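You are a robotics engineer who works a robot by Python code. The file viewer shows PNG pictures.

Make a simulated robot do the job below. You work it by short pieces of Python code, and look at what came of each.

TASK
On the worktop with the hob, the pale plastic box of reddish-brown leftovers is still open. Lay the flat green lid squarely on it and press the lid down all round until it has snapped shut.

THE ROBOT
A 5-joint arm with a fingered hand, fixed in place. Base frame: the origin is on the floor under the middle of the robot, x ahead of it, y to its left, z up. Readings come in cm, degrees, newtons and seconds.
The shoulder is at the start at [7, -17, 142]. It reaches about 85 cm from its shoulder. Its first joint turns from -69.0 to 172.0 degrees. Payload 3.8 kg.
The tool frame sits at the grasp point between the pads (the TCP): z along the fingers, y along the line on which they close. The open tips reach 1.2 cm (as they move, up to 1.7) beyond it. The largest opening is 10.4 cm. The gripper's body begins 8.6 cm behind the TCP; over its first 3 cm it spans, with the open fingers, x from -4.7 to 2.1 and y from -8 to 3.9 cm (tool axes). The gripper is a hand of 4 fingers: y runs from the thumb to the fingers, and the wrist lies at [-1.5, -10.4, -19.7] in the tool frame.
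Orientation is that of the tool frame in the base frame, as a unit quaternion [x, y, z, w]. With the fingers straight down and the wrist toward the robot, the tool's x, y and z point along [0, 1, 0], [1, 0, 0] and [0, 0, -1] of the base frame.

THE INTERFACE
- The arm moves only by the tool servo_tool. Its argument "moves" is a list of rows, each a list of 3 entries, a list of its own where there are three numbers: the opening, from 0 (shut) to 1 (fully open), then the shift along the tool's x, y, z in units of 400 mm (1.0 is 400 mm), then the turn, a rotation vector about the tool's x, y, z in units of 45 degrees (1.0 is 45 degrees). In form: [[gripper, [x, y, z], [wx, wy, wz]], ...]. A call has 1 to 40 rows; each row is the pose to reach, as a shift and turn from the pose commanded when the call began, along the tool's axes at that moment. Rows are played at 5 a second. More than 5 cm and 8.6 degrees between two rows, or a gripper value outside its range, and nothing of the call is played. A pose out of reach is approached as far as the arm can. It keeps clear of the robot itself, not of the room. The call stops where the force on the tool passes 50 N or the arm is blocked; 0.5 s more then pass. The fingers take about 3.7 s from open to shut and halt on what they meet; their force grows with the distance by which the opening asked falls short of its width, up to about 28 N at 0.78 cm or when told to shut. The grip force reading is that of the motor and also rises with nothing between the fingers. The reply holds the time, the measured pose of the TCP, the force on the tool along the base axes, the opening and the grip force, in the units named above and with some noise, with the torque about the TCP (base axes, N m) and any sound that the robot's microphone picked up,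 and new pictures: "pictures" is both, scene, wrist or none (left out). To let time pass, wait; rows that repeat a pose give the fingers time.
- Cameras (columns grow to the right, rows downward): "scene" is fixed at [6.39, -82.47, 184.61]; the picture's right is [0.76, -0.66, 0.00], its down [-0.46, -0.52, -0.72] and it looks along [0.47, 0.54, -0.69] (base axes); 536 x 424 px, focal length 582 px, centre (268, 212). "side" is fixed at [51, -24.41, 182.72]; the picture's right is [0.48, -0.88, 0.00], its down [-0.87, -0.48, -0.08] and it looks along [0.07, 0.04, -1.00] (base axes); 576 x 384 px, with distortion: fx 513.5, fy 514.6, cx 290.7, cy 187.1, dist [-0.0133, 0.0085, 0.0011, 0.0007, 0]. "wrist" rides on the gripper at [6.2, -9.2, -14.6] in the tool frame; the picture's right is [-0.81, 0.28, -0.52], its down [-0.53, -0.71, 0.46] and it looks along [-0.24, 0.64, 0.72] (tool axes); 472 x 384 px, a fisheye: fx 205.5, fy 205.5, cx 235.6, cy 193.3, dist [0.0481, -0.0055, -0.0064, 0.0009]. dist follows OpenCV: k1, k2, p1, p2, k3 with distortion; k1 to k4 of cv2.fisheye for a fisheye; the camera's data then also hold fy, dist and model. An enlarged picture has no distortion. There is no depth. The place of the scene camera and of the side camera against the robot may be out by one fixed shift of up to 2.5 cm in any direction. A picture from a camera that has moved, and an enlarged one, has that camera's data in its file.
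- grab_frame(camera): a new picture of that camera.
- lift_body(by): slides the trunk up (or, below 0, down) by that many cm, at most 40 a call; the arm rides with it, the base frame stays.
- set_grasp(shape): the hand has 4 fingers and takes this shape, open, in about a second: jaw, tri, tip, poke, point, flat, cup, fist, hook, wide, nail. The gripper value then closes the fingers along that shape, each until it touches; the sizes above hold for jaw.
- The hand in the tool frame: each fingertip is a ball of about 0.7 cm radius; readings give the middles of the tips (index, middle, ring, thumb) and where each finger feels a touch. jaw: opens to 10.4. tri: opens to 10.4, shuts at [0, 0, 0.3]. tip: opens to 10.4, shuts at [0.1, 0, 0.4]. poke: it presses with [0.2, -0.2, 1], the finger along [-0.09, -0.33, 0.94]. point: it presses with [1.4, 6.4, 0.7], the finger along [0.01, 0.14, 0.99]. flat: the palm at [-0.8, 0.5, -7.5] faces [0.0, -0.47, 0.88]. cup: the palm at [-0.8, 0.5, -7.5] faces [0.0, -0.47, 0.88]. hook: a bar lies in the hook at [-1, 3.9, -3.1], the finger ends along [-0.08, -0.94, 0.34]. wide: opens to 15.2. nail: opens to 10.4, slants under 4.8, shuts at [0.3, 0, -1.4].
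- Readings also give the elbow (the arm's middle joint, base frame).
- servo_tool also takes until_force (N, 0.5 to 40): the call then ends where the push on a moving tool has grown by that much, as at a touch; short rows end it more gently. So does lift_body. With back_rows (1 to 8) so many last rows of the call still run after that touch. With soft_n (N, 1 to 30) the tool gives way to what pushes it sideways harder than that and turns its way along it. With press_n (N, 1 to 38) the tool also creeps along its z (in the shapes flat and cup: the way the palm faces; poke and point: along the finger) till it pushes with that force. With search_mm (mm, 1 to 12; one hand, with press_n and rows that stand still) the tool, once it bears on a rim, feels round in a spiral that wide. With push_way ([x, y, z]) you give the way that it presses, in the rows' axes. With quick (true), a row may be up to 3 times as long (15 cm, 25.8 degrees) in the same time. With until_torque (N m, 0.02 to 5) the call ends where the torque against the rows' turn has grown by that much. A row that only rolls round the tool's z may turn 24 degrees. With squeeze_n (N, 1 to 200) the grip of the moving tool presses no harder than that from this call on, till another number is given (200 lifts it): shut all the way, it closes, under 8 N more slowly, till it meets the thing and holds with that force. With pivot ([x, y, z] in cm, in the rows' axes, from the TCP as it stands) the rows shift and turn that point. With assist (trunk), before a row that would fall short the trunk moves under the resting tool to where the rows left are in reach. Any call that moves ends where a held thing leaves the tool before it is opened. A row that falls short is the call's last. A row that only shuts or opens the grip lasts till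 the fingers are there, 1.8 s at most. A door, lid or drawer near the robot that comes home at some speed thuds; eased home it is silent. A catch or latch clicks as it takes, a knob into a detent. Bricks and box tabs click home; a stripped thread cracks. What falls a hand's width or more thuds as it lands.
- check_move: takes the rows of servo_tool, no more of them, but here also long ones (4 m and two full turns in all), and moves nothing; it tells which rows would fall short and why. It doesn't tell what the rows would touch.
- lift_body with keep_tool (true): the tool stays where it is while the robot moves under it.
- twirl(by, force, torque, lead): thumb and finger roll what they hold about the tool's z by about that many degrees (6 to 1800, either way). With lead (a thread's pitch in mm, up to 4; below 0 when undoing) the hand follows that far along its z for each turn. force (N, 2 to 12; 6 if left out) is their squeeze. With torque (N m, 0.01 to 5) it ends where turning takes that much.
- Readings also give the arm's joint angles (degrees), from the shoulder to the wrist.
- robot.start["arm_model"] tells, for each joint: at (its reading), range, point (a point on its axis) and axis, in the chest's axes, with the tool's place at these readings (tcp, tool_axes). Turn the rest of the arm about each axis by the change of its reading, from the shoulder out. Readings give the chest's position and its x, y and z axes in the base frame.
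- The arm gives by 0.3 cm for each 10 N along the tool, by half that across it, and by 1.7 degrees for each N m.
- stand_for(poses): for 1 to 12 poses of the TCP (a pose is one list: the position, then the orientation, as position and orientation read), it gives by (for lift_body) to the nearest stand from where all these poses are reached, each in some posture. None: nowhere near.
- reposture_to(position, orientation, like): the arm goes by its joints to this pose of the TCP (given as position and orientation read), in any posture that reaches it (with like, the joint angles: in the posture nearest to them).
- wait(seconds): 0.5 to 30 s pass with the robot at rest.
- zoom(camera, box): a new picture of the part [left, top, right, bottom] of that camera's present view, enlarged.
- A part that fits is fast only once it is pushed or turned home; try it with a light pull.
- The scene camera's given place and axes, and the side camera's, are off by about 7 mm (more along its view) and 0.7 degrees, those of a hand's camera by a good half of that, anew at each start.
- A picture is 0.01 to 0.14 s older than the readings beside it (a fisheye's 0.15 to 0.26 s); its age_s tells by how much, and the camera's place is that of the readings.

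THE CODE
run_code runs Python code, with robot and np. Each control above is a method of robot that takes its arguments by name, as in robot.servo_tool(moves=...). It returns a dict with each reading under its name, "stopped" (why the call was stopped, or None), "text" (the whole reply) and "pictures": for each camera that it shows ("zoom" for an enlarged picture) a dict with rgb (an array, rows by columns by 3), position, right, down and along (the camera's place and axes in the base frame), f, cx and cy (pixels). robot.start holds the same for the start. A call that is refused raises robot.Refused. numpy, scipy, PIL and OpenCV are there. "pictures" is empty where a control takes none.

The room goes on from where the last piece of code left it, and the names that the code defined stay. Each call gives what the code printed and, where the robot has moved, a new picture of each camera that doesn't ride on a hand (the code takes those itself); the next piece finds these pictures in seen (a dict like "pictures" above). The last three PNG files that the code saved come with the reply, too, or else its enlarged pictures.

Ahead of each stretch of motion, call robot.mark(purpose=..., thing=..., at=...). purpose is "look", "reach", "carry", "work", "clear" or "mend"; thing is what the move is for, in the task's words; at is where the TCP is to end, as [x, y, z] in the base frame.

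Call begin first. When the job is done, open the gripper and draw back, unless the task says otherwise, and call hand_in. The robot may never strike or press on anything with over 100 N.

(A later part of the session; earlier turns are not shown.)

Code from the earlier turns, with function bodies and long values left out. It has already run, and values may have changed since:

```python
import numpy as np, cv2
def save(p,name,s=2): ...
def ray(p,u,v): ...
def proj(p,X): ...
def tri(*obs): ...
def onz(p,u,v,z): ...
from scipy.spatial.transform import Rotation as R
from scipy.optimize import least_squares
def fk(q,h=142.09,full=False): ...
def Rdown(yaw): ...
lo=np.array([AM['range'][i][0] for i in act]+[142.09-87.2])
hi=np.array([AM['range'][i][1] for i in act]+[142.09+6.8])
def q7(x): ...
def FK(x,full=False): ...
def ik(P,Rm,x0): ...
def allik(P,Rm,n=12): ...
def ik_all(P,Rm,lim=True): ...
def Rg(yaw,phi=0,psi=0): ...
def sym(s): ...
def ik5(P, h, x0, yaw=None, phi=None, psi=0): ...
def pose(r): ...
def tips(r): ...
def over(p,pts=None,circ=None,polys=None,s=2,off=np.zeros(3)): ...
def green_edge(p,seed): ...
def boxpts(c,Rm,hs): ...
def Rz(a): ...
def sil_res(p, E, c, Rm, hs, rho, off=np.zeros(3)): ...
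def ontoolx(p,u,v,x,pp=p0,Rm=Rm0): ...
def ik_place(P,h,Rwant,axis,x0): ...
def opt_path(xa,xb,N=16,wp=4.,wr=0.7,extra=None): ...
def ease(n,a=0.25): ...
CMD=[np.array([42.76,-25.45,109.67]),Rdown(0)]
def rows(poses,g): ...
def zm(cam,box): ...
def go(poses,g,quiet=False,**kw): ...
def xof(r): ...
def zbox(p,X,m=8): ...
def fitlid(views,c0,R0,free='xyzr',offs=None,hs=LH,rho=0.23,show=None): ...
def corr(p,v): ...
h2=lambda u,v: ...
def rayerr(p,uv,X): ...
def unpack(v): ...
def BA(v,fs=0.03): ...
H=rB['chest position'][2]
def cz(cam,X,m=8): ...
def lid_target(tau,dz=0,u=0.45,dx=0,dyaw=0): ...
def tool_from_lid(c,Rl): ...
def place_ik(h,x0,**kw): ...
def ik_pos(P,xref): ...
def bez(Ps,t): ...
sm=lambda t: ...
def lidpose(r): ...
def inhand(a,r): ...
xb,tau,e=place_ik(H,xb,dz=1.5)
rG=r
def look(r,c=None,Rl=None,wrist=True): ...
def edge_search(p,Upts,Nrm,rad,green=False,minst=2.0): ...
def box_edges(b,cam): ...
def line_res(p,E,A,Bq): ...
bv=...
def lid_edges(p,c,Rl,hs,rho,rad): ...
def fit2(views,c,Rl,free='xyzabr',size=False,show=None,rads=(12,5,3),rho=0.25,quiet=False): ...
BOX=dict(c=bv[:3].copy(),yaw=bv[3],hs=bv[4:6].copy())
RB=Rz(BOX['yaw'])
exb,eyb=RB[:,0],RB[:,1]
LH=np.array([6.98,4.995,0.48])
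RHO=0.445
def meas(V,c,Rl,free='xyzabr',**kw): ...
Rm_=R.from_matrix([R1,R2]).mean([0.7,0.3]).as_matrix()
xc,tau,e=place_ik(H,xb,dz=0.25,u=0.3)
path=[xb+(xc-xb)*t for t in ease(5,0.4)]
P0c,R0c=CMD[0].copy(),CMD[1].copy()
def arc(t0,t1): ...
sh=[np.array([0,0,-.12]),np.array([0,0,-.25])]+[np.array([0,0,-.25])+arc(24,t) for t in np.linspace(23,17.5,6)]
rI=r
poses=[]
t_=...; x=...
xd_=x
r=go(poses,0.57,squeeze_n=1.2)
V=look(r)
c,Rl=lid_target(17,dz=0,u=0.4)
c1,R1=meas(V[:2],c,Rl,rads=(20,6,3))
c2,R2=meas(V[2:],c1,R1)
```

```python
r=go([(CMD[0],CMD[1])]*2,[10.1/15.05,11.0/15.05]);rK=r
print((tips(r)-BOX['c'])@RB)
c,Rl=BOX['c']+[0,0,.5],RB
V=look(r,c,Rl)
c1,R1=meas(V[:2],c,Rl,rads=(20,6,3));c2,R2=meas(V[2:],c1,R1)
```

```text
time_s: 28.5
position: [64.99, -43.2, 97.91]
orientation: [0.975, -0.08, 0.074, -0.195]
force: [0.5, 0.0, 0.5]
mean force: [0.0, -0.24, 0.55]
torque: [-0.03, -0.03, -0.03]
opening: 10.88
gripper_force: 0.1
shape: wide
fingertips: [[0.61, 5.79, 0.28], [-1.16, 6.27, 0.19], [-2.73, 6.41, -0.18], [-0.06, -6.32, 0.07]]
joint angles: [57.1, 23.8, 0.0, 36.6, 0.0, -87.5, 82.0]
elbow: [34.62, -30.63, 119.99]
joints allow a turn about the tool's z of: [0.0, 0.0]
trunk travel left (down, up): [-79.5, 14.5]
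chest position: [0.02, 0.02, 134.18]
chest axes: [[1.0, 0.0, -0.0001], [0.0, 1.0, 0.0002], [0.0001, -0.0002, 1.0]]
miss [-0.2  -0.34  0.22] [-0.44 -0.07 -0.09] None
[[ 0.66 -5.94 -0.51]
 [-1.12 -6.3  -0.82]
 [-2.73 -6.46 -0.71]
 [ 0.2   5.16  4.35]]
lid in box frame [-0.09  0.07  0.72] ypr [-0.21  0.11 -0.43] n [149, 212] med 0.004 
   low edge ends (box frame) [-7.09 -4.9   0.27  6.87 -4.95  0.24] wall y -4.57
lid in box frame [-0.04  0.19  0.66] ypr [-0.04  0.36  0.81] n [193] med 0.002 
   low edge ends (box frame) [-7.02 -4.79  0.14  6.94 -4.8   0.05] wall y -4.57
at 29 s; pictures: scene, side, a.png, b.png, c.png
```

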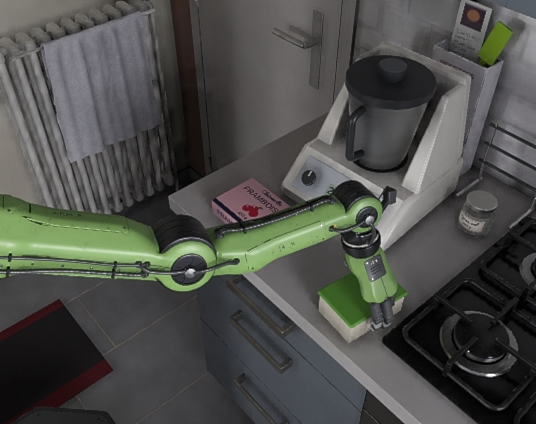

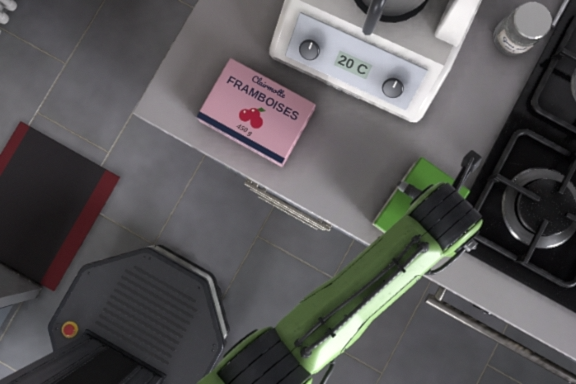

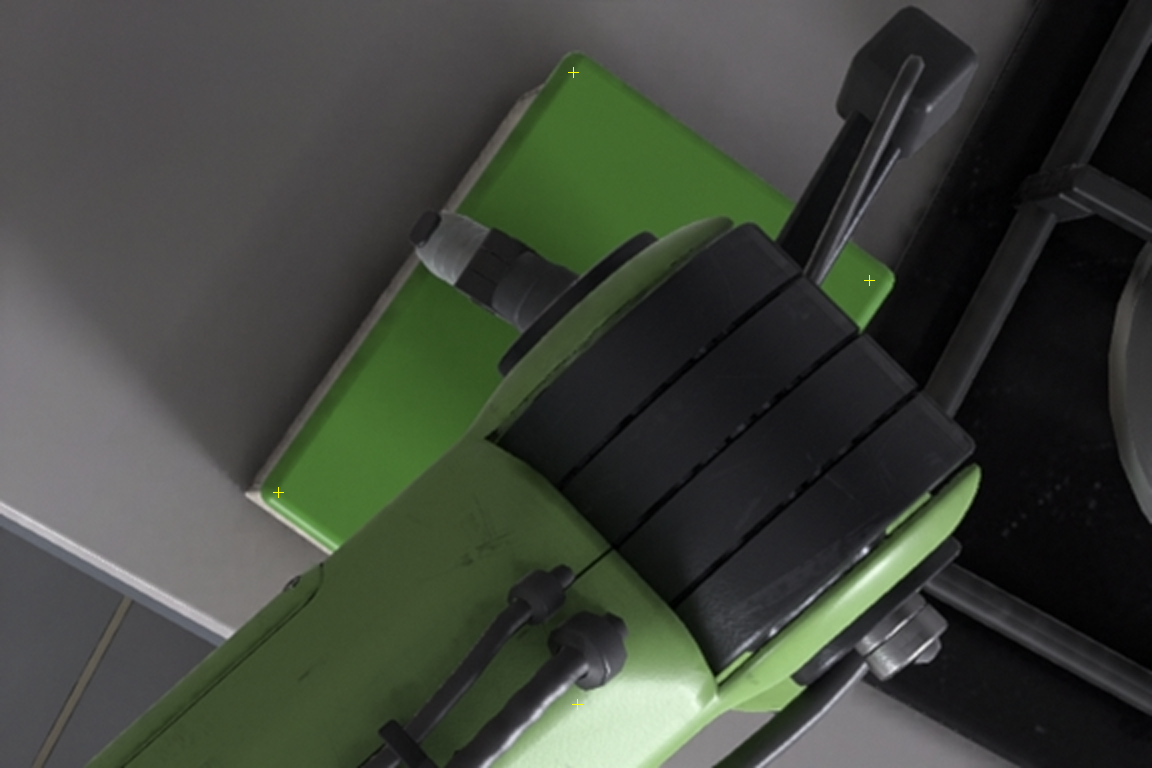

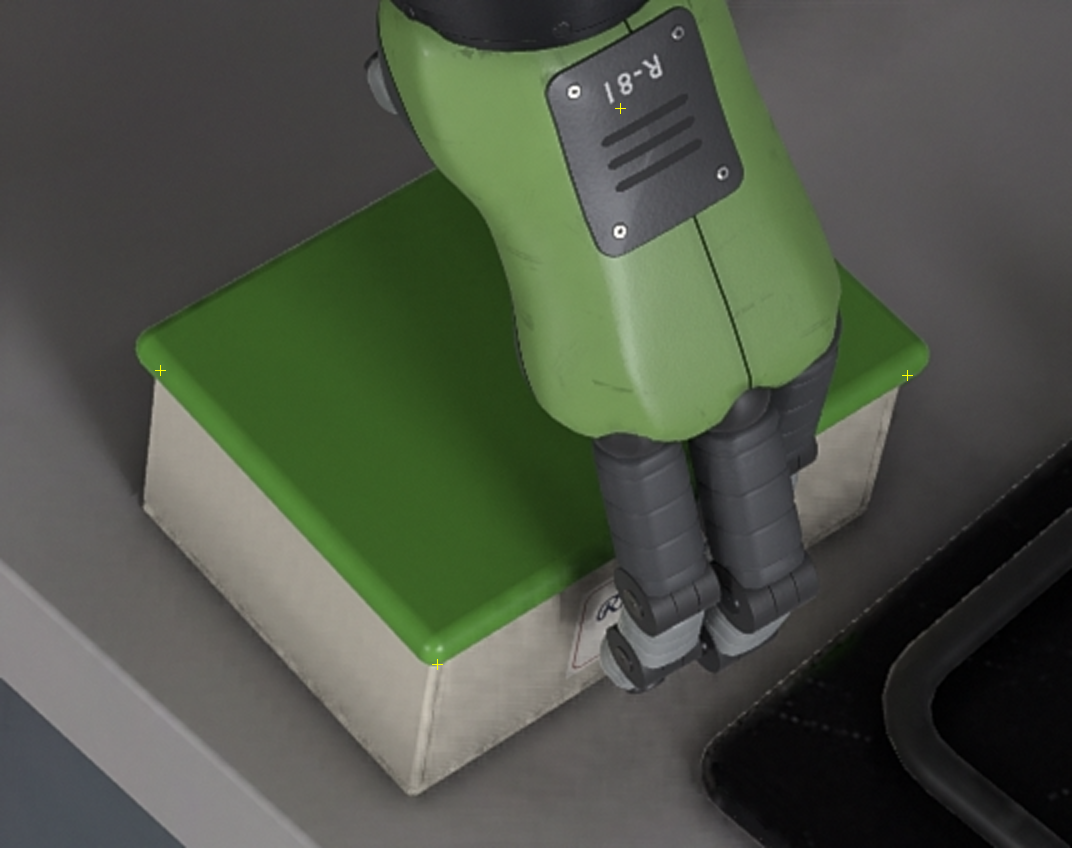

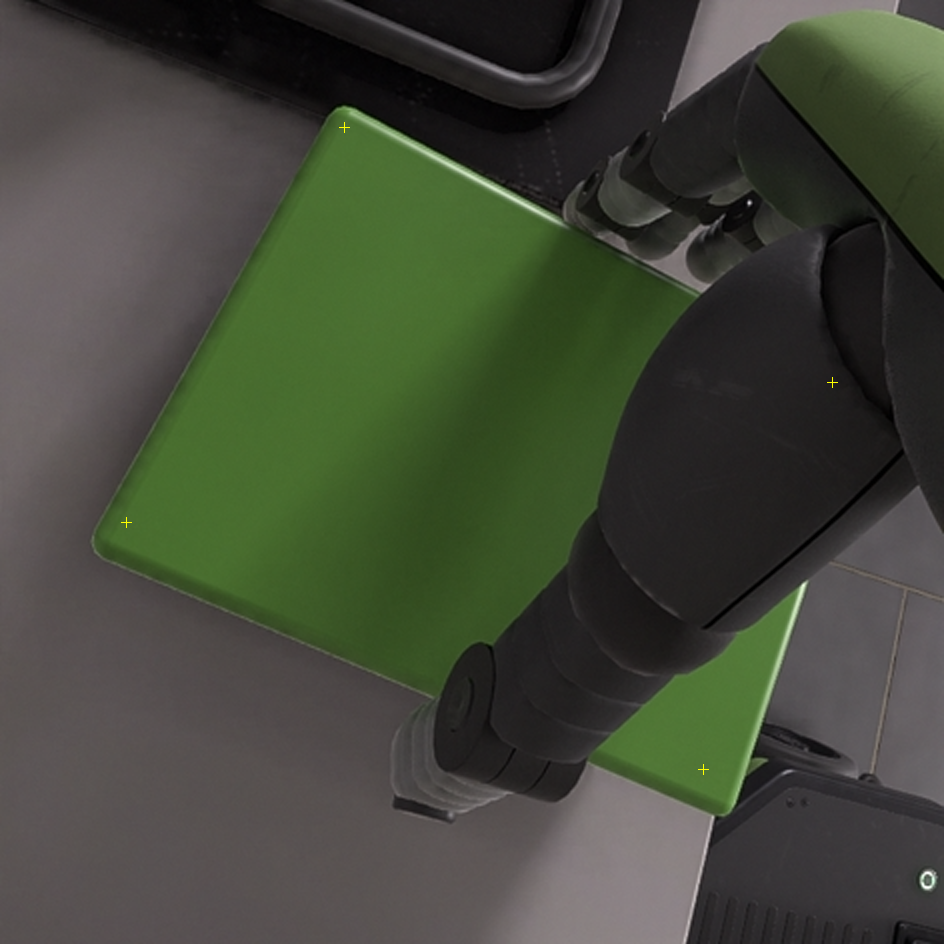

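```python
def fitbox(V,b0):
    b=b0.copy();use={'side':[4,5],'scene':[4,5,6,7]};VV=dict(side=V[0],scene=V[1])
    for rad in (4,2.5):
        EE=[]
        for cam,p in VV.items():
            for i in use[cam]:
                A,Bq=box_edges(b,cam)[i];u=proj(p,np.linspace(A+(Bq-A)*(0.25 if i>5 else 0),Bq,30));t=u[-1]-u[0];t/=np.linalg.norm(t)
                E=edge_search(p,u,[np.array([-t[1],t[0]])]*30,rad if cam=='scene' else 2.5)
                if len(E): EE.append((cam,i,E))
        def mk(v):
            bb=b.copy();bb[[0,1,3]]=v;return bb
        f=lambda v:np.concatenate([line_res(VV[cam],E,*box_edges(mk(v),cam)[i]) for cam,i,E in EE])
        s=least_squares(f,b[[0,1,3]],loss='cauchy',f_scale=0.02);b=mk(s.x)
    print('box shift',RB.T@(b[:3]-BOX['c']),'yaw %.2f'%(b[3]-BOX['yaw']),'med %.3f'%np.median(np.abs(s.fun)));return b
b1=fitbox(V,bv[:8]);c1,R1=meas(V[:2],c1,RB,'xyzr')
fd=np.array([-0.09,-0.33,0.94]);fd/=np.linalg.norm(fd);fp=np.array([0.2,-0.2,1.0])
def ik_poke(P,x0):
    def f(y):
        p,M=FK(np.r_[y,H]);return np.r_[p+M@fp-P,(M@fd-[0,0,-1])*30]
    s=least_squares(f,x0[:5],bounds=(lo[:5],hi[:5]));assert np.linalg.norm(s.fun)<0.05;return np.r_[s.x,H]
TOP=c1[2]+0.5
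def lidpt(u,v,dz=0): return np.r_[(c1+RB@[u,v,0])[:2],TOP+dz]
for uv in ((5.2,-3.3),(5.2,3.3),(-5.2,3.3),(-5.2,-3.3),(0,0)):
    x=ik_poke(lidpt(*uv),np.array([30,20,70,-50,0.]));p,M,pts=FK(x,True)
    print(uv,x,p,'y',M[:,1],'elbow',pts[2],'wrist',pts[4],'cam',p+M@[6.2,-9.2,-14.6])
```

```text
box shift [-0.04  0.08  0.  ] yaw 0.24 med 0.004
lid in box frame [-0.09  0.08  0.72] ypr [-0.16  0.    0.  ] n [150, 211] med 0.008 
   low edge ends (box frame) [-7.09 -4.9   0.22  6.87 -4.94  0.22] wall y -4.57
(5.2, -3.3) [ 35.01  26.86  62.24 -46.84  32.56 134.19] [ 69.36 -46.46  98.18] y [ 0.76 -0.56  0.33] elbow [ 26.78 -32.27 111.1 ] wrist [ 58.19 -41.82 110.11] cam [ 61.26 -34.45 109.42]
(5.2, 3.3) [ 32.95  22.11  68.89 -49.45  28.47 134.19] [ 70.14 -39.93  98.18] y [ 0.81 -0.48  0.33] elbow [ 26.57 -29.71 109.42] wrist [ 58.54 -36.55 110.11] cam [ 60.78 -28.89 109.42]
(-5.2, 3.3) [ 13.34  28.51  97.63 -61.3   40.07 134.19] [ 59.81 -38.71  98.18] y [ 0.79 -0.51  0.33] elbow [ 16.74 -33.14 105.86] wrist [ 48.35 -34.86 110.11] cam [ 50.89 -27.3  109.42]
(-5.2, -3.3) [ 13.73  34.62  92.5  -60.49  47.66 134.19] [ 59.02 -45.23  98.18] y [ 0.72 -0.61  0.33] elbow [ 16.48 -36.23 107.77] wrist [ 48.19 -39.85 110.11] cam [ 51.73 -32.7  109.42]
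(0, 0) [ 23.21  27.78  82.15 -55.67  37.13 134.19] [ 64.58 -42.58  98.18] y [ 0.77 -0.55  0.33] elbow [ 21.53 -32.76 107.77] wrist [ 53.3  -38.23 110.11] cam [ 56.18 -30.78 109.42]
at 29 s; pictures: none, as the robot has not moved
```

```python
corners=[(5.2,-3.3),(5.2,3.3),(-5.2,3.3),(-5.2,-3.3)]
xb=ik_poke(lidpt(*corners[0],4.0),np.array([30,20,70,-50,30.]));xa=xd_
Pa,Pb=FK(xa)[0],FK(xb)[0];up=-FK(xa)[1][:,2]
ctrl=[Pa,Pa+up*3,Pa+up*5+[0,0,1],Pb+[-2,1,0.7],Pb]
path=[ik_pos(bez(ctrl,t),xa+(xb-xa)*sm((t-0.12)/0.88)) for t in ease(20,0.2)]
poses=[FK(xx) for xx in path]
ft=np.array(rK['fingertips'])
for p,M in poses[:8]+poses[-1:]: print(((p+ft@M.T-BOX['c'])@RB)[[0,2,3]].ravel())
print(max(np.degrees(R.from_matrix(a[1].T@b[1]).magnitude()) for a,b in zip(poses,poses[1:])))
ck=robot.check_move(moves=rows(poses,0.73))['text'];print(ck);assert 'every row is in reach' in ck
robot.mark(purpose='reach',thing='flat green lid',at=FK(ik_poke(lidpt(*corners[0]),xb))[0].round(1).tolist())
g=[0.74]*7+list(np.linspace(0.7,0.15,13))
r=go(poses,g,squeeze_n=200,quiet=True)
r=robot.set_grasp(shape='poke');print(r['text']);rL=r
V=look(r,c1,R1);meas(V[:2],c1,R1);
```

```text
[ 0.8  -5.6  -0.69 -2.58 -6.12 -0.88  0.35  5.46  4.25]
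[ 0.77 -5.71 -0.43 -2.62 -6.23 -0.62  0.32  5.36  4.5 ]
[ 0.71 -5.89  0.01 -2.68 -6.41 -0.18  0.27  5.19  4.92]
[ 0.64 -6.13  0.6  -2.74 -6.65  0.42  0.22  4.96  5.49]
[ 0.71 -6.4   1.3  -2.66 -6.97  1.1   0.08  4.74  6.07]
[ 0.99 -6.65  2.03 -2.35 -7.37  1.8  -0.18  4.55  6.52]
[ 1.47 -6.88  2.79 -1.82 -7.82  2.49 -0.53  4.38  6.83]
[ 2.1  -7.05  3.56 -1.09 -8.26  3.21 -0.93  4.19  7.  ]
[ 9.9  -5.75  7.91  8.6  -8.91  8.25 -0.25 -0.35  4.05]
7.72996283540438
every row is in reach
fingertips at the last pose, as now bent (base frame): [[74.0, -49.5, 103.9], [73.4, -51.1, 104.0], [72.4, -52.4, 104.3], [64.6, -42.9, 100.2]]
miss [-0.17  0.01  0.13] [-0.14 -0.29 -0.04] None
time_s: 35.3
position: [69.19, -46.46, 102.31]
orientation: [0.882, 0.437, 0.117, 0.132]
force: [-0.5, -0.4, -0.8]
torque: [-0.01, 0.03, 0.0]
opening: 0.0
gripper_force: 0.0
shape: poke
fingertips: [[0.17, 0.29, 0.39], [-0.86, -0.3, -4.53], [-2.55, -0.76, -4.84], [1.14, -0.03, -3.71]]
joint angles: [36.0, 28.0, 0.0, 68.5, 0.0, -54.2, 33.2]
elbow: [26.86, -32.8, 111.65]
trunk travel left (down, up): [-79.5, 14.5]
chest position: [0.01, 0.02, 134.18]
chest axes: [[1.0, 0.0, 0.0], [0.0, 1.0, 0.0002], [0.0, -0.0002, 1.0]]
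lid in box frame [-0.09  0.07  0.71] ypr [-0.21  0.09 -0.52] n [128, 296] med 0.004 
   low edge ends (box frame) [-7.09 -4.9   0.27  6.87 -4.95  0.25] wall y -4.57
at 35 s; pictures: scene, side, a.png, b.png, c.png
```

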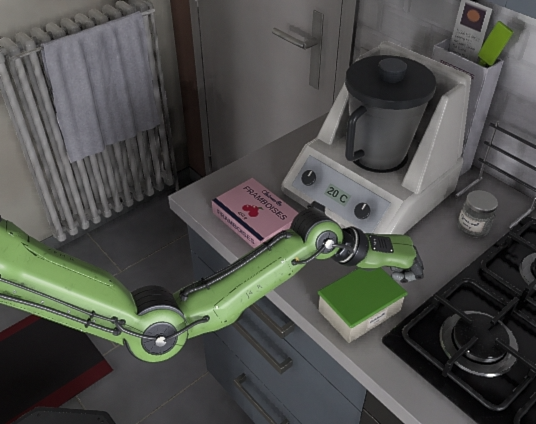

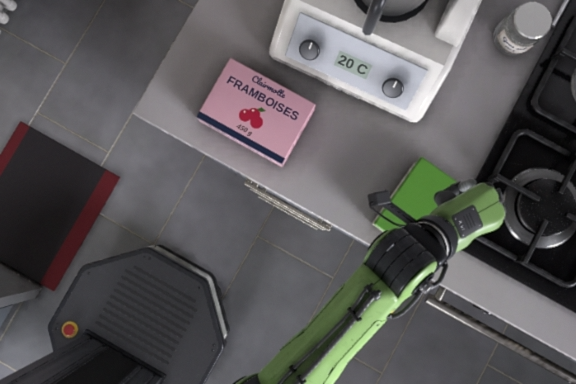

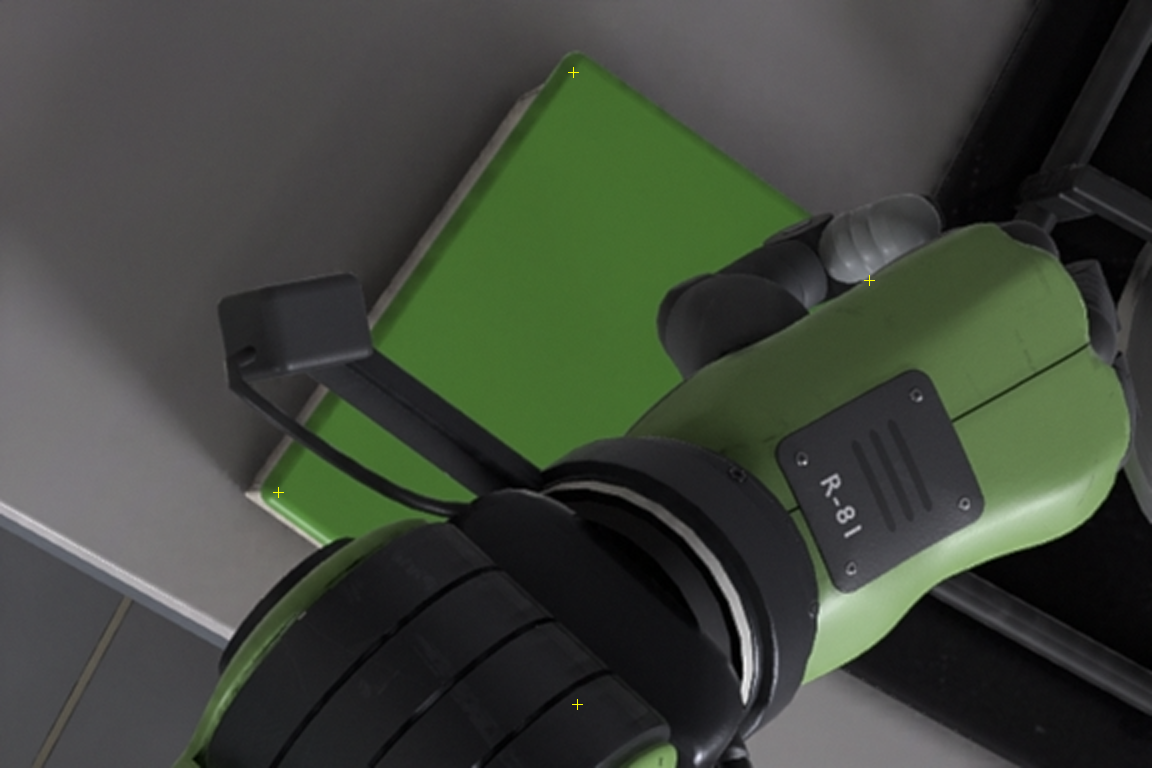

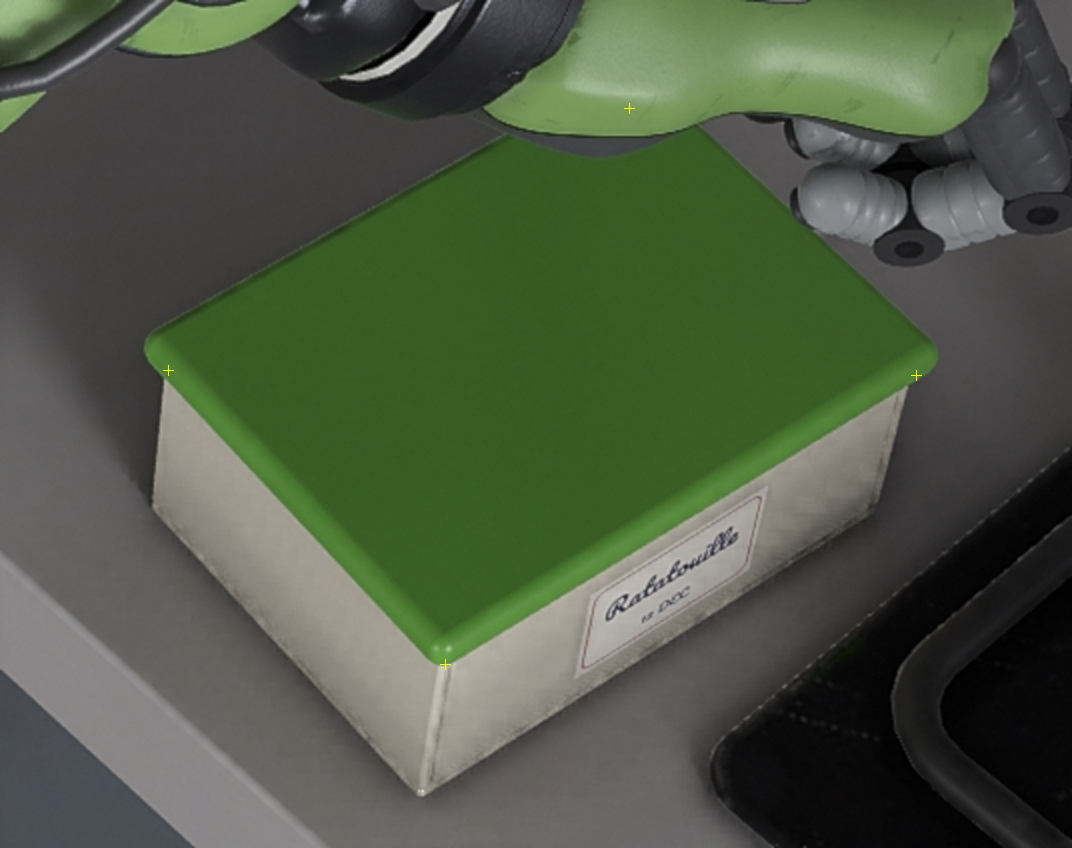

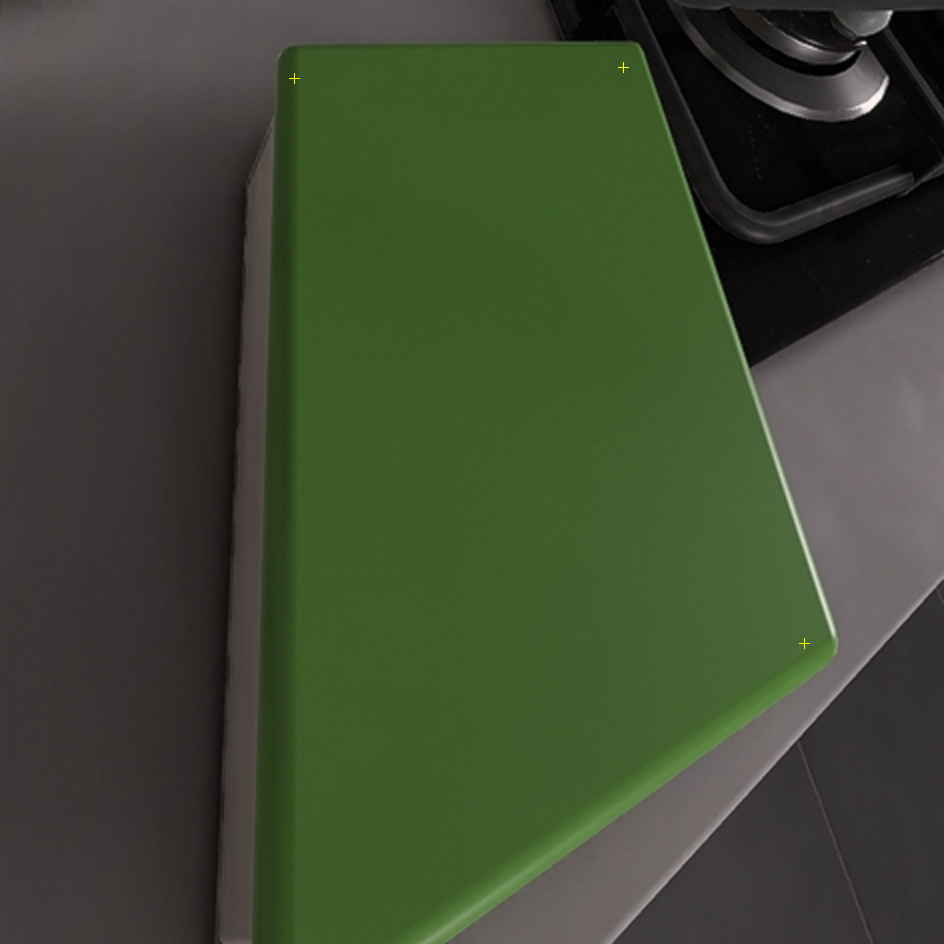

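```python
fp=np.array([0.12,0.03,0.97])
x=xb;poses=[]
Ps=CMD[0]+CMD[1]@fp;Pe=lidpt(*corners[0],0.0)+[0.12,0,0]
for t in ease(6,0.35):
    x=ik_poke(Ps+(Pe-Ps)*t,x);poses.append(FK(x))
r=go(poses,1.0)
robot.mark(purpose='work',thing='flat green lid',at=(CMD[0]-[0,0,.2]).round(1).tolist())
xt=x
r=go([(CMD[0],CMD[1])]*7,1.0,press_n=25);rM=r
V=look(r,c1,R1);meas(V[:2],c1,R1);meas(V[2:],c1,R1);fitbox(V,b1);
```

```text
time_s: 36.8
position: [69.39, -46.39, 98.27]
orientation: [0.877, 0.448, 0.119, 0.128]
force: [-0.6, 0.9, 0.5]
torque: [-0.04, -0.01, 0.03]
opening: 0.0
gripper_force: 0.1
shape: poke
fingertips: [[0.15, 0.13, 0.31], [-0.89, -0.39, -4.73], [-2.53, -0.65, -5.55], [0.62, -0.29, -4.12]]
joint angles: [34.9, 26.8, 0.0, 62.5, 0.0, -46.9, 32.8]
elbow: [26.67, -32.22, 111.12]
joints allow a turn about the tool's z of: [0.0, 0.0]
trunk travel left (down, up): [-79.5, 14.5]
chest position: [0.02, 0.02, 134.18]
chest axes: [[1.0, 0.0, -0.0001], [0.0, 1.0, 0.0002], [0.0001, -0.0002, 1.0]]
miss [ 0.03 -0.12  0.19] [ 0.15 -0.19 -0.24] None
time_s: 38.4
position: [69.3, -46.38, 97.76]
orientation: [0.871, 0.453, 0.129, 0.138]
force: [-2.5, -0.1, 23.4]
mean force: [-1.86, -0.08, 13.93]
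torque: [-0.13, -0.07, -0.04]
opening: 0.0
gripper_force: 0.1
shape: poke
fingertips: [[0.16, 0.0, 0.22], [-0.89, -0.39, -4.73], [-2.53, -0.65, -5.55], [0.62, -0.29, -4.12]]
touch: [[-0.24, 0.28, 0.95], -, -, -]
joint angles: [34.7, 26.6, 0.0, 60.1, 0.0, -42.7, 32.6]
elbow: [26.54, -31.79, 110.9]
joints allow a turn about the tool's z of: [0.0, 0.0]
trunk travel left (down, up): [-79.5, 14.5]
chest position: [-0.57, 0.2, 134.27]
chest axes: [[1.0, -0.0001, 0.0042], [0.0001, 1.0, -0.0023], [-0.0042, 0.0023, 1.0]]
miss [-0.06 -0.11 -0.32] [-0.5  -1.72  0.59] None
lid in box frame [-0.04  0.08  0.69] ypr [-0.15  1.47 -0.29] n [139, 193] med 0.004 
   low edge ends (box frame) [-7.04 -4.9   0.4   6.92 -4.94  0.04] wall y -4.57
lid in box frame [-0.09  0.28  0.68] ypr [-0.05  1.02  0.01] n [286] med 0.002 
   low edge ends (box frame) [-7.09 -4.71  0.31  6.87 -4.72  0.06] wall y -4.57
box shift [-0.03  0.08  0.  ] yaw 0.27 med 0.004
at 38 s; pictures: scene, side, a.png, b.png, c.png
```

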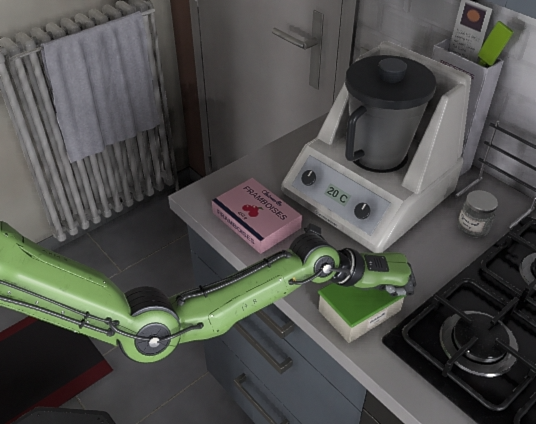

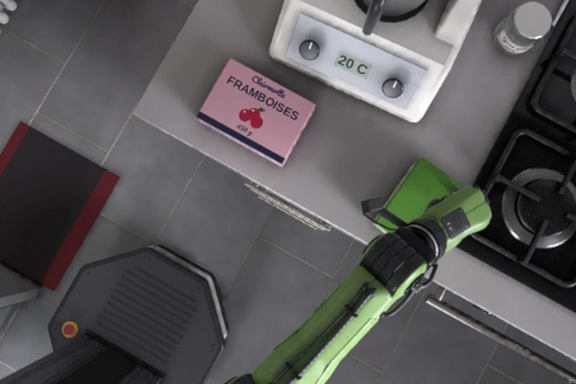

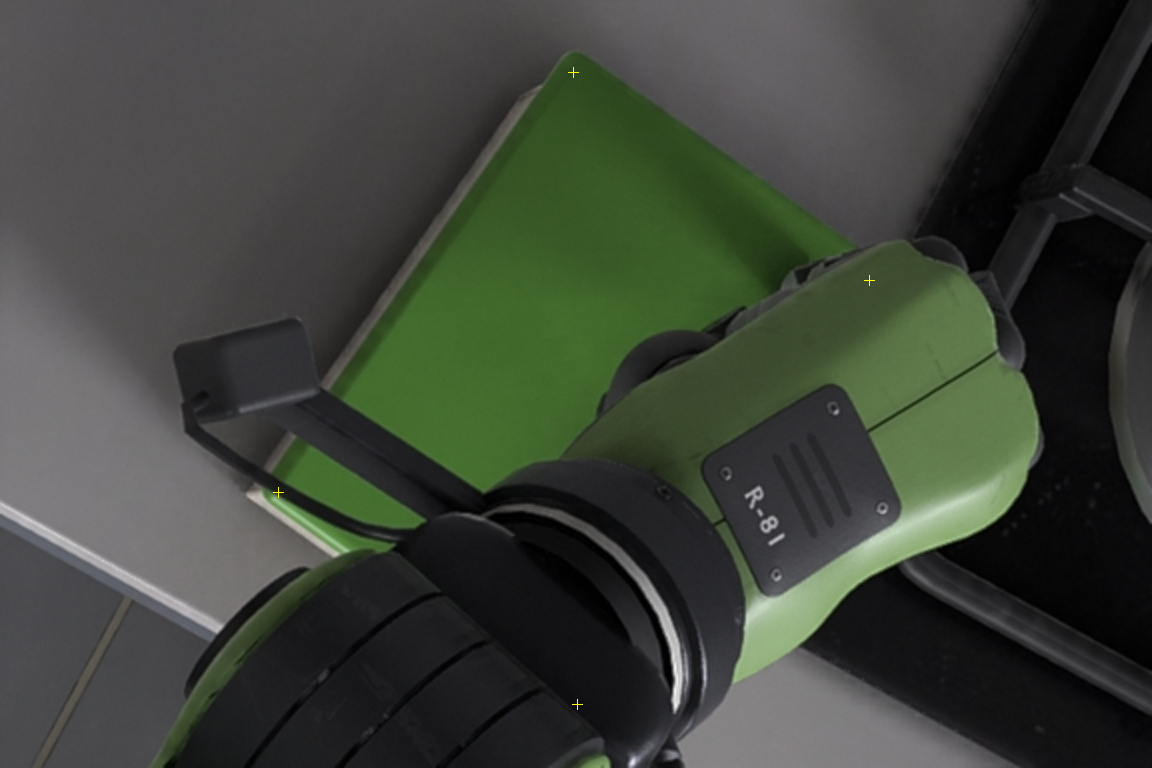

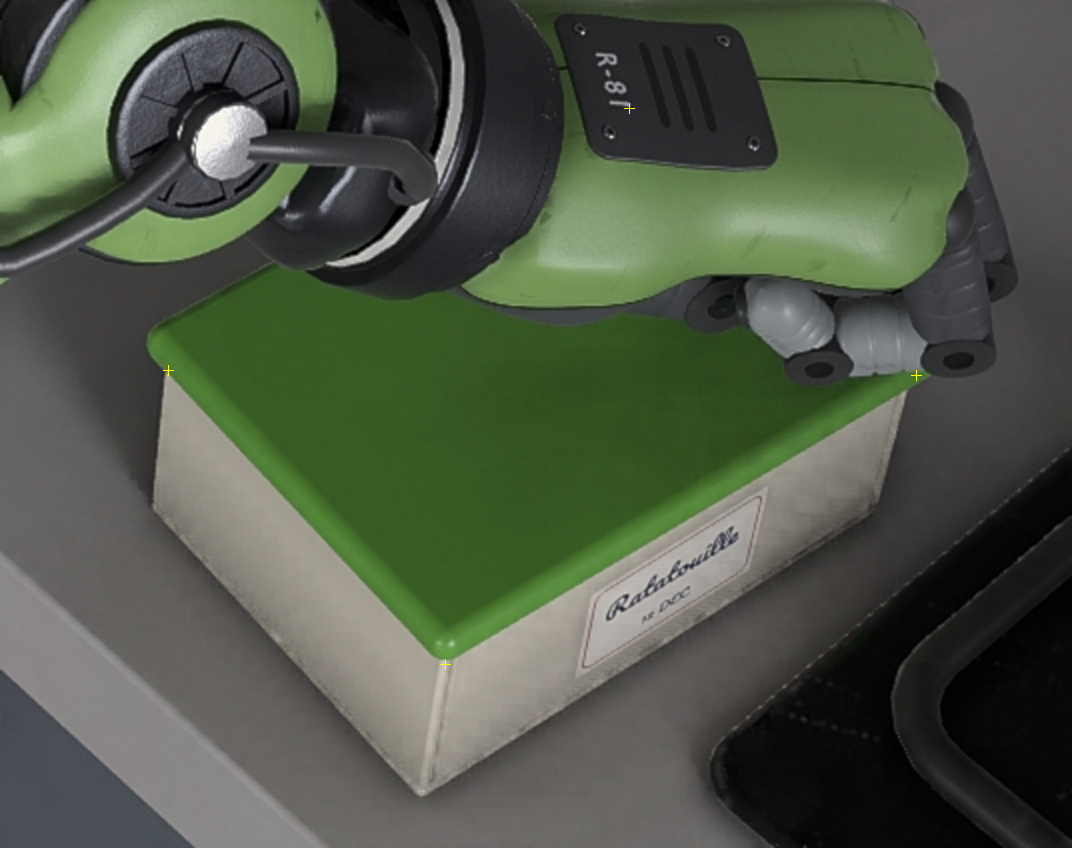

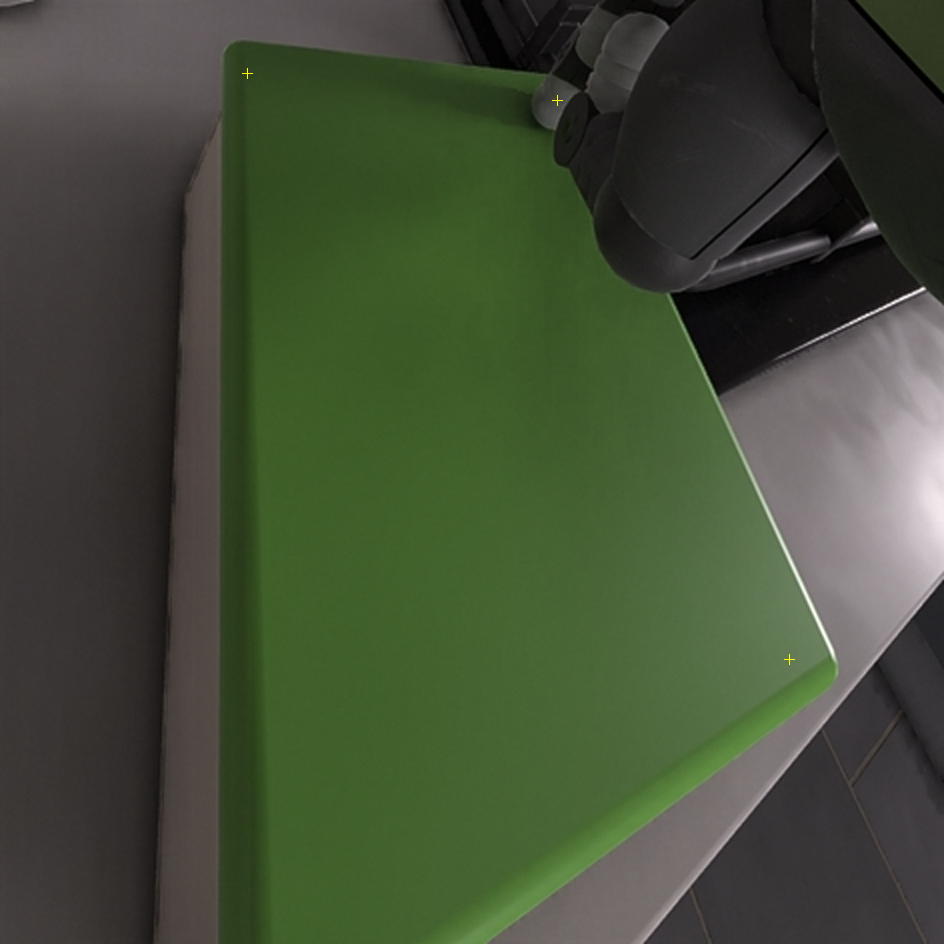

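```python
def hop(uv,depth,n=9,end=0.35):
    global xt
    P,M=FK(xt);CMD[:]=[P+M@fd*depth,M]
    Ps=CMD[0]+M@fp;Pe=lidpt(*uv,end);x=xt;poses=[]
    for z in (Ps[2]+0.45*(TOP+0.3-Ps[2]),):
        x=ik_poke(np.r_[Ps[:2],z],x);poses.append(FK(x))
    P1=np.r_[Ps[:2],TOP+0.3]
    ctrl=[P1,P1+[0,0,1.8],Pe+[0,0,1.8],Pe]
    for t in np.linspace(0,1,n):
        x=ik_poke(bez(ctrl,1-(1-t)**1.25),x);poses.append(FK(x))
    r=go(poses,1.0,quiet=True);print({k:v for k,v in r.items() if k in('force','sound','heard','touch','time_s')})
    dz=pose(r)[0][2]-CMD[0][2]-0.15
    CMD[0]=CMD[0]+[0,0,dz];xt=ik_poke(Pe+[0,0,dz],x);print('depth was',round(depth-dz,2))
    return r
def heights(V):
    out=[]
    for vs in (V[:2],V[2:]):
        c,Rl=fit2(vs,c1,R1,rho=RHO);print('   underside over rim FR,FL,NL,NR',np.array([(c+Rl@[a*6.5,b*4.5,-.5])[2]-BOX['c'][2] for a,b in ((1,-1),(1,1),(-1,1),(-1,-1))]))
print(rM.keys())
robot.mark(purpose='work',thing='flat green lid',at=FK(ik_poke(lidpt(*corners[1],-.3),xt))[0].round(1).tolist())
r=hop(corners[1],1.6,n=7);print(r['text'])
V=look(r,c1,R1);heights(V)
```

```text
dict_keys(['stopped', 'text', 'time_s', 'position', 'orientation', 'force', 'mean force', 'torque', 'opening', 'gripper_force', 'shape', 'fingertips', 'touch', 'joint angles', 'elbow', "joints allow a turn about the tool's z of", 'trunk travel left (down, up)', 'chest position', 'chest axes', 'pictures'])
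miss [-0.07 -0.16 -0.57] [ 0.01 -0.13  0.11] None
{'time_s': 40.5, 'force': [0.3, -0.7, 1.6], 'touch': [[-0.09, 0.07, 0.87], None, None, None]}
depth was 2.32
time_s: 40.5
position: [69.94, -39.92, 97.86]
orientation: [0.85, 0.497, 0.125, 0.122]
force: [0.3, -0.7, 1.6]
torque: [-0.02, -0.04, 0.03]
opening: 0.0
gripper_force: 0.0
shape: poke
fingertips: [[0.16, 0.0, 0.22], [-0.89, -0.39, -4.73], [-2.53, -0.65, -5.55], [0.62, -0.29, -4.12]]
touch: [[-0.09, 0.07, 0.87], -, -, -]
joint angles: [32.4, 22.0, 0.0, 69.0, 0.0, -48.9, 28.5]
elbow: [26.44, -29.81, 109.14]
joints allow a turn about the tool's z of: [0.0, 0.0]
trunk travel left (down, up): [-79.5, 14.5]
chest position: [-0.07, 0.01, 134.25]
chest axes: [[1.0, -0.0001, 0.0003], [0.0001, 1.0, 0.0001], [-0.0003, -0.0001, 1.0]]
lid in box frame [-0.05  0.12  0.85] ypr [ 0.33  1.7  -2.16] n [158, 284] med 0.006 
   underside over rim FR,FL,NL,NR [ 0.33 -0.01  0.38  0.71]
lid in box frame [-0.17  0.14  0.65] ypr [ 0.63  1.36 -1.79] n [243] med 0.002 
   underside over rim FR,FL,NL,NR [ 0.14 -0.14  0.17  0.45]
at 40 s; pictures: scene, side, a.png, b.png, c.png
```

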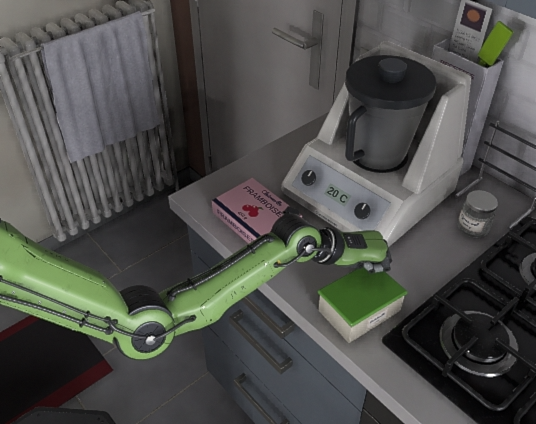

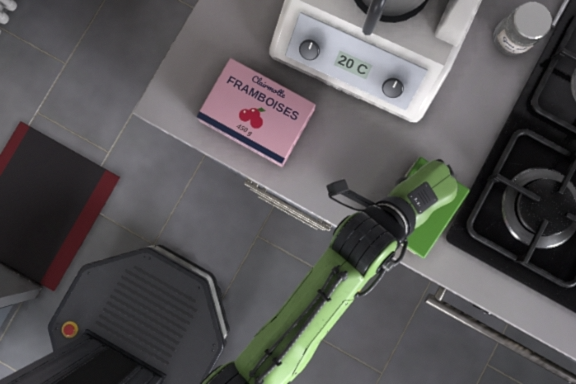

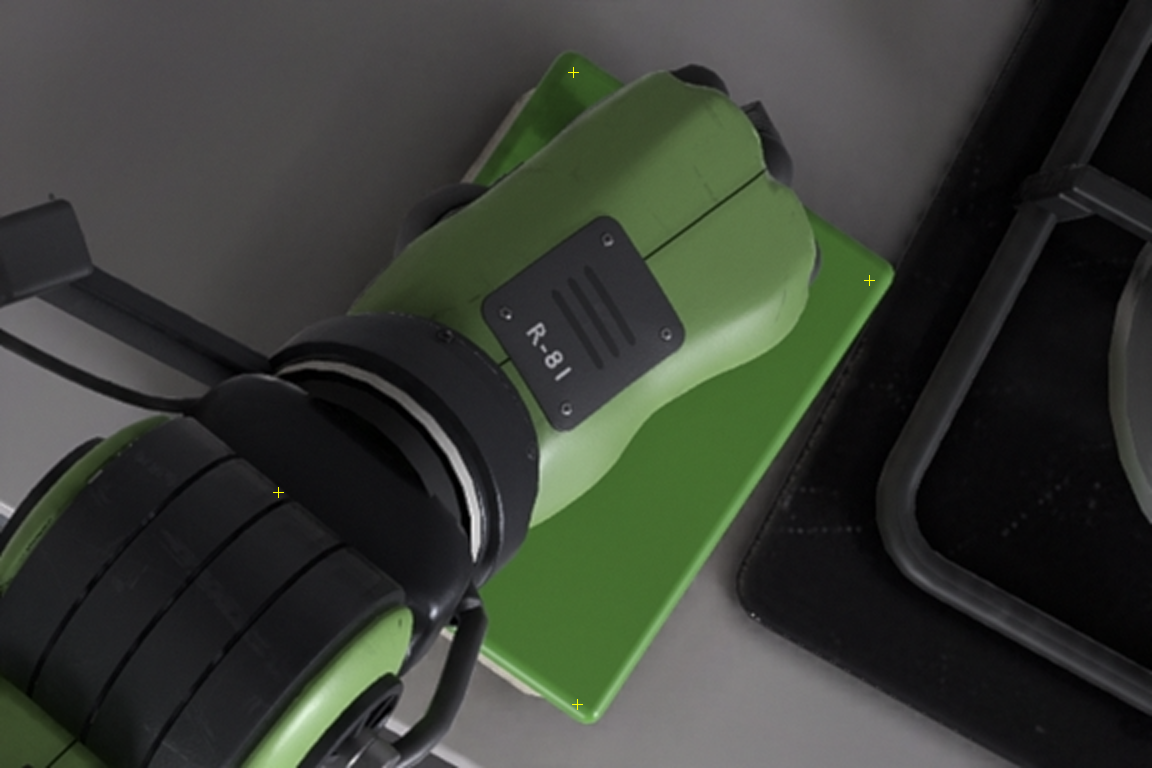

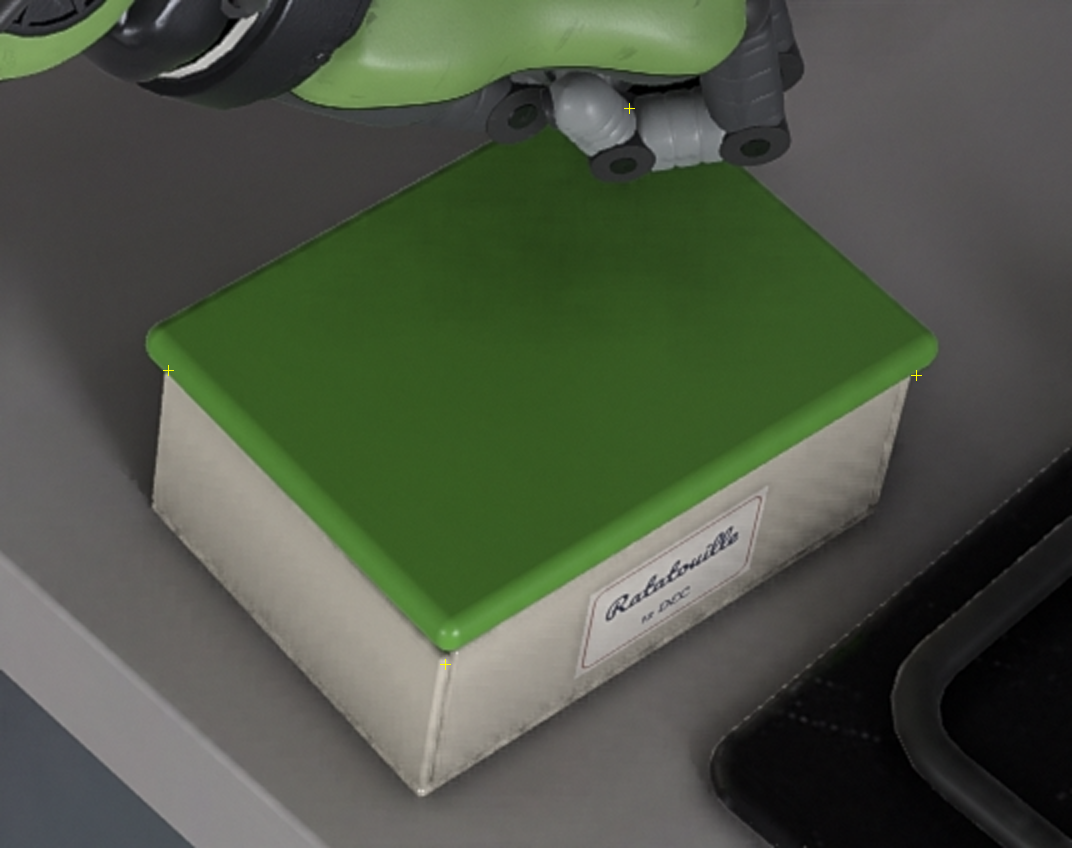

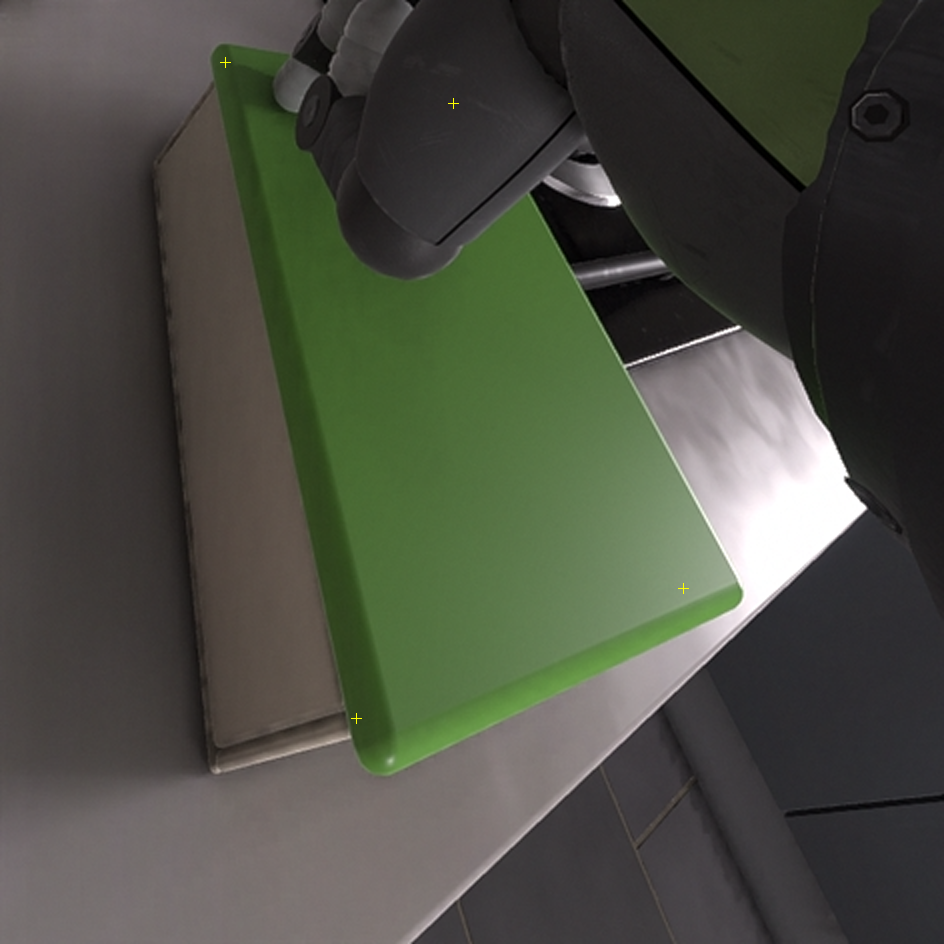

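```python
rN=r
V=look(r,c1,R1);heights(V);fitbox(V,b1)
for rr in (rM,rN):
    p,M=pose(rr);print(RB.T@(p+M@rr['touch'][0]-BOX['c']))
a=zm('scene',[335,310,375,345]);save(a,'a.png')
a=zm('scene',[312,262,412,347]);save(a,'b.png')
print(robot.grab_frame(camera='scene')['text'])
```

```text
lid in box frame [-0.04  0.12  0.85] ypr [ 0.33  1.71 -2.16] n [160, 284] med 0.006 
   underside over rim FR,FL,NL,NR [ 0.33 -0.01  0.37  0.71]
lid in box frame [-0.17  0.15  0.65] ypr [ 0.63  1.36 -1.78] n [245] med 0.002 
   underside over rim FR,FL,NL,NR [ 0.14 -0.14  0.17  0.45]
box shift [-0.04  0.08  0.  ] yaw 0.22 med 0.004
[ 5.24 -3.76  0.99]
[4.99 3.   1.09]
taken
at 40 s; pictures: c.png, a.png, b.png
```

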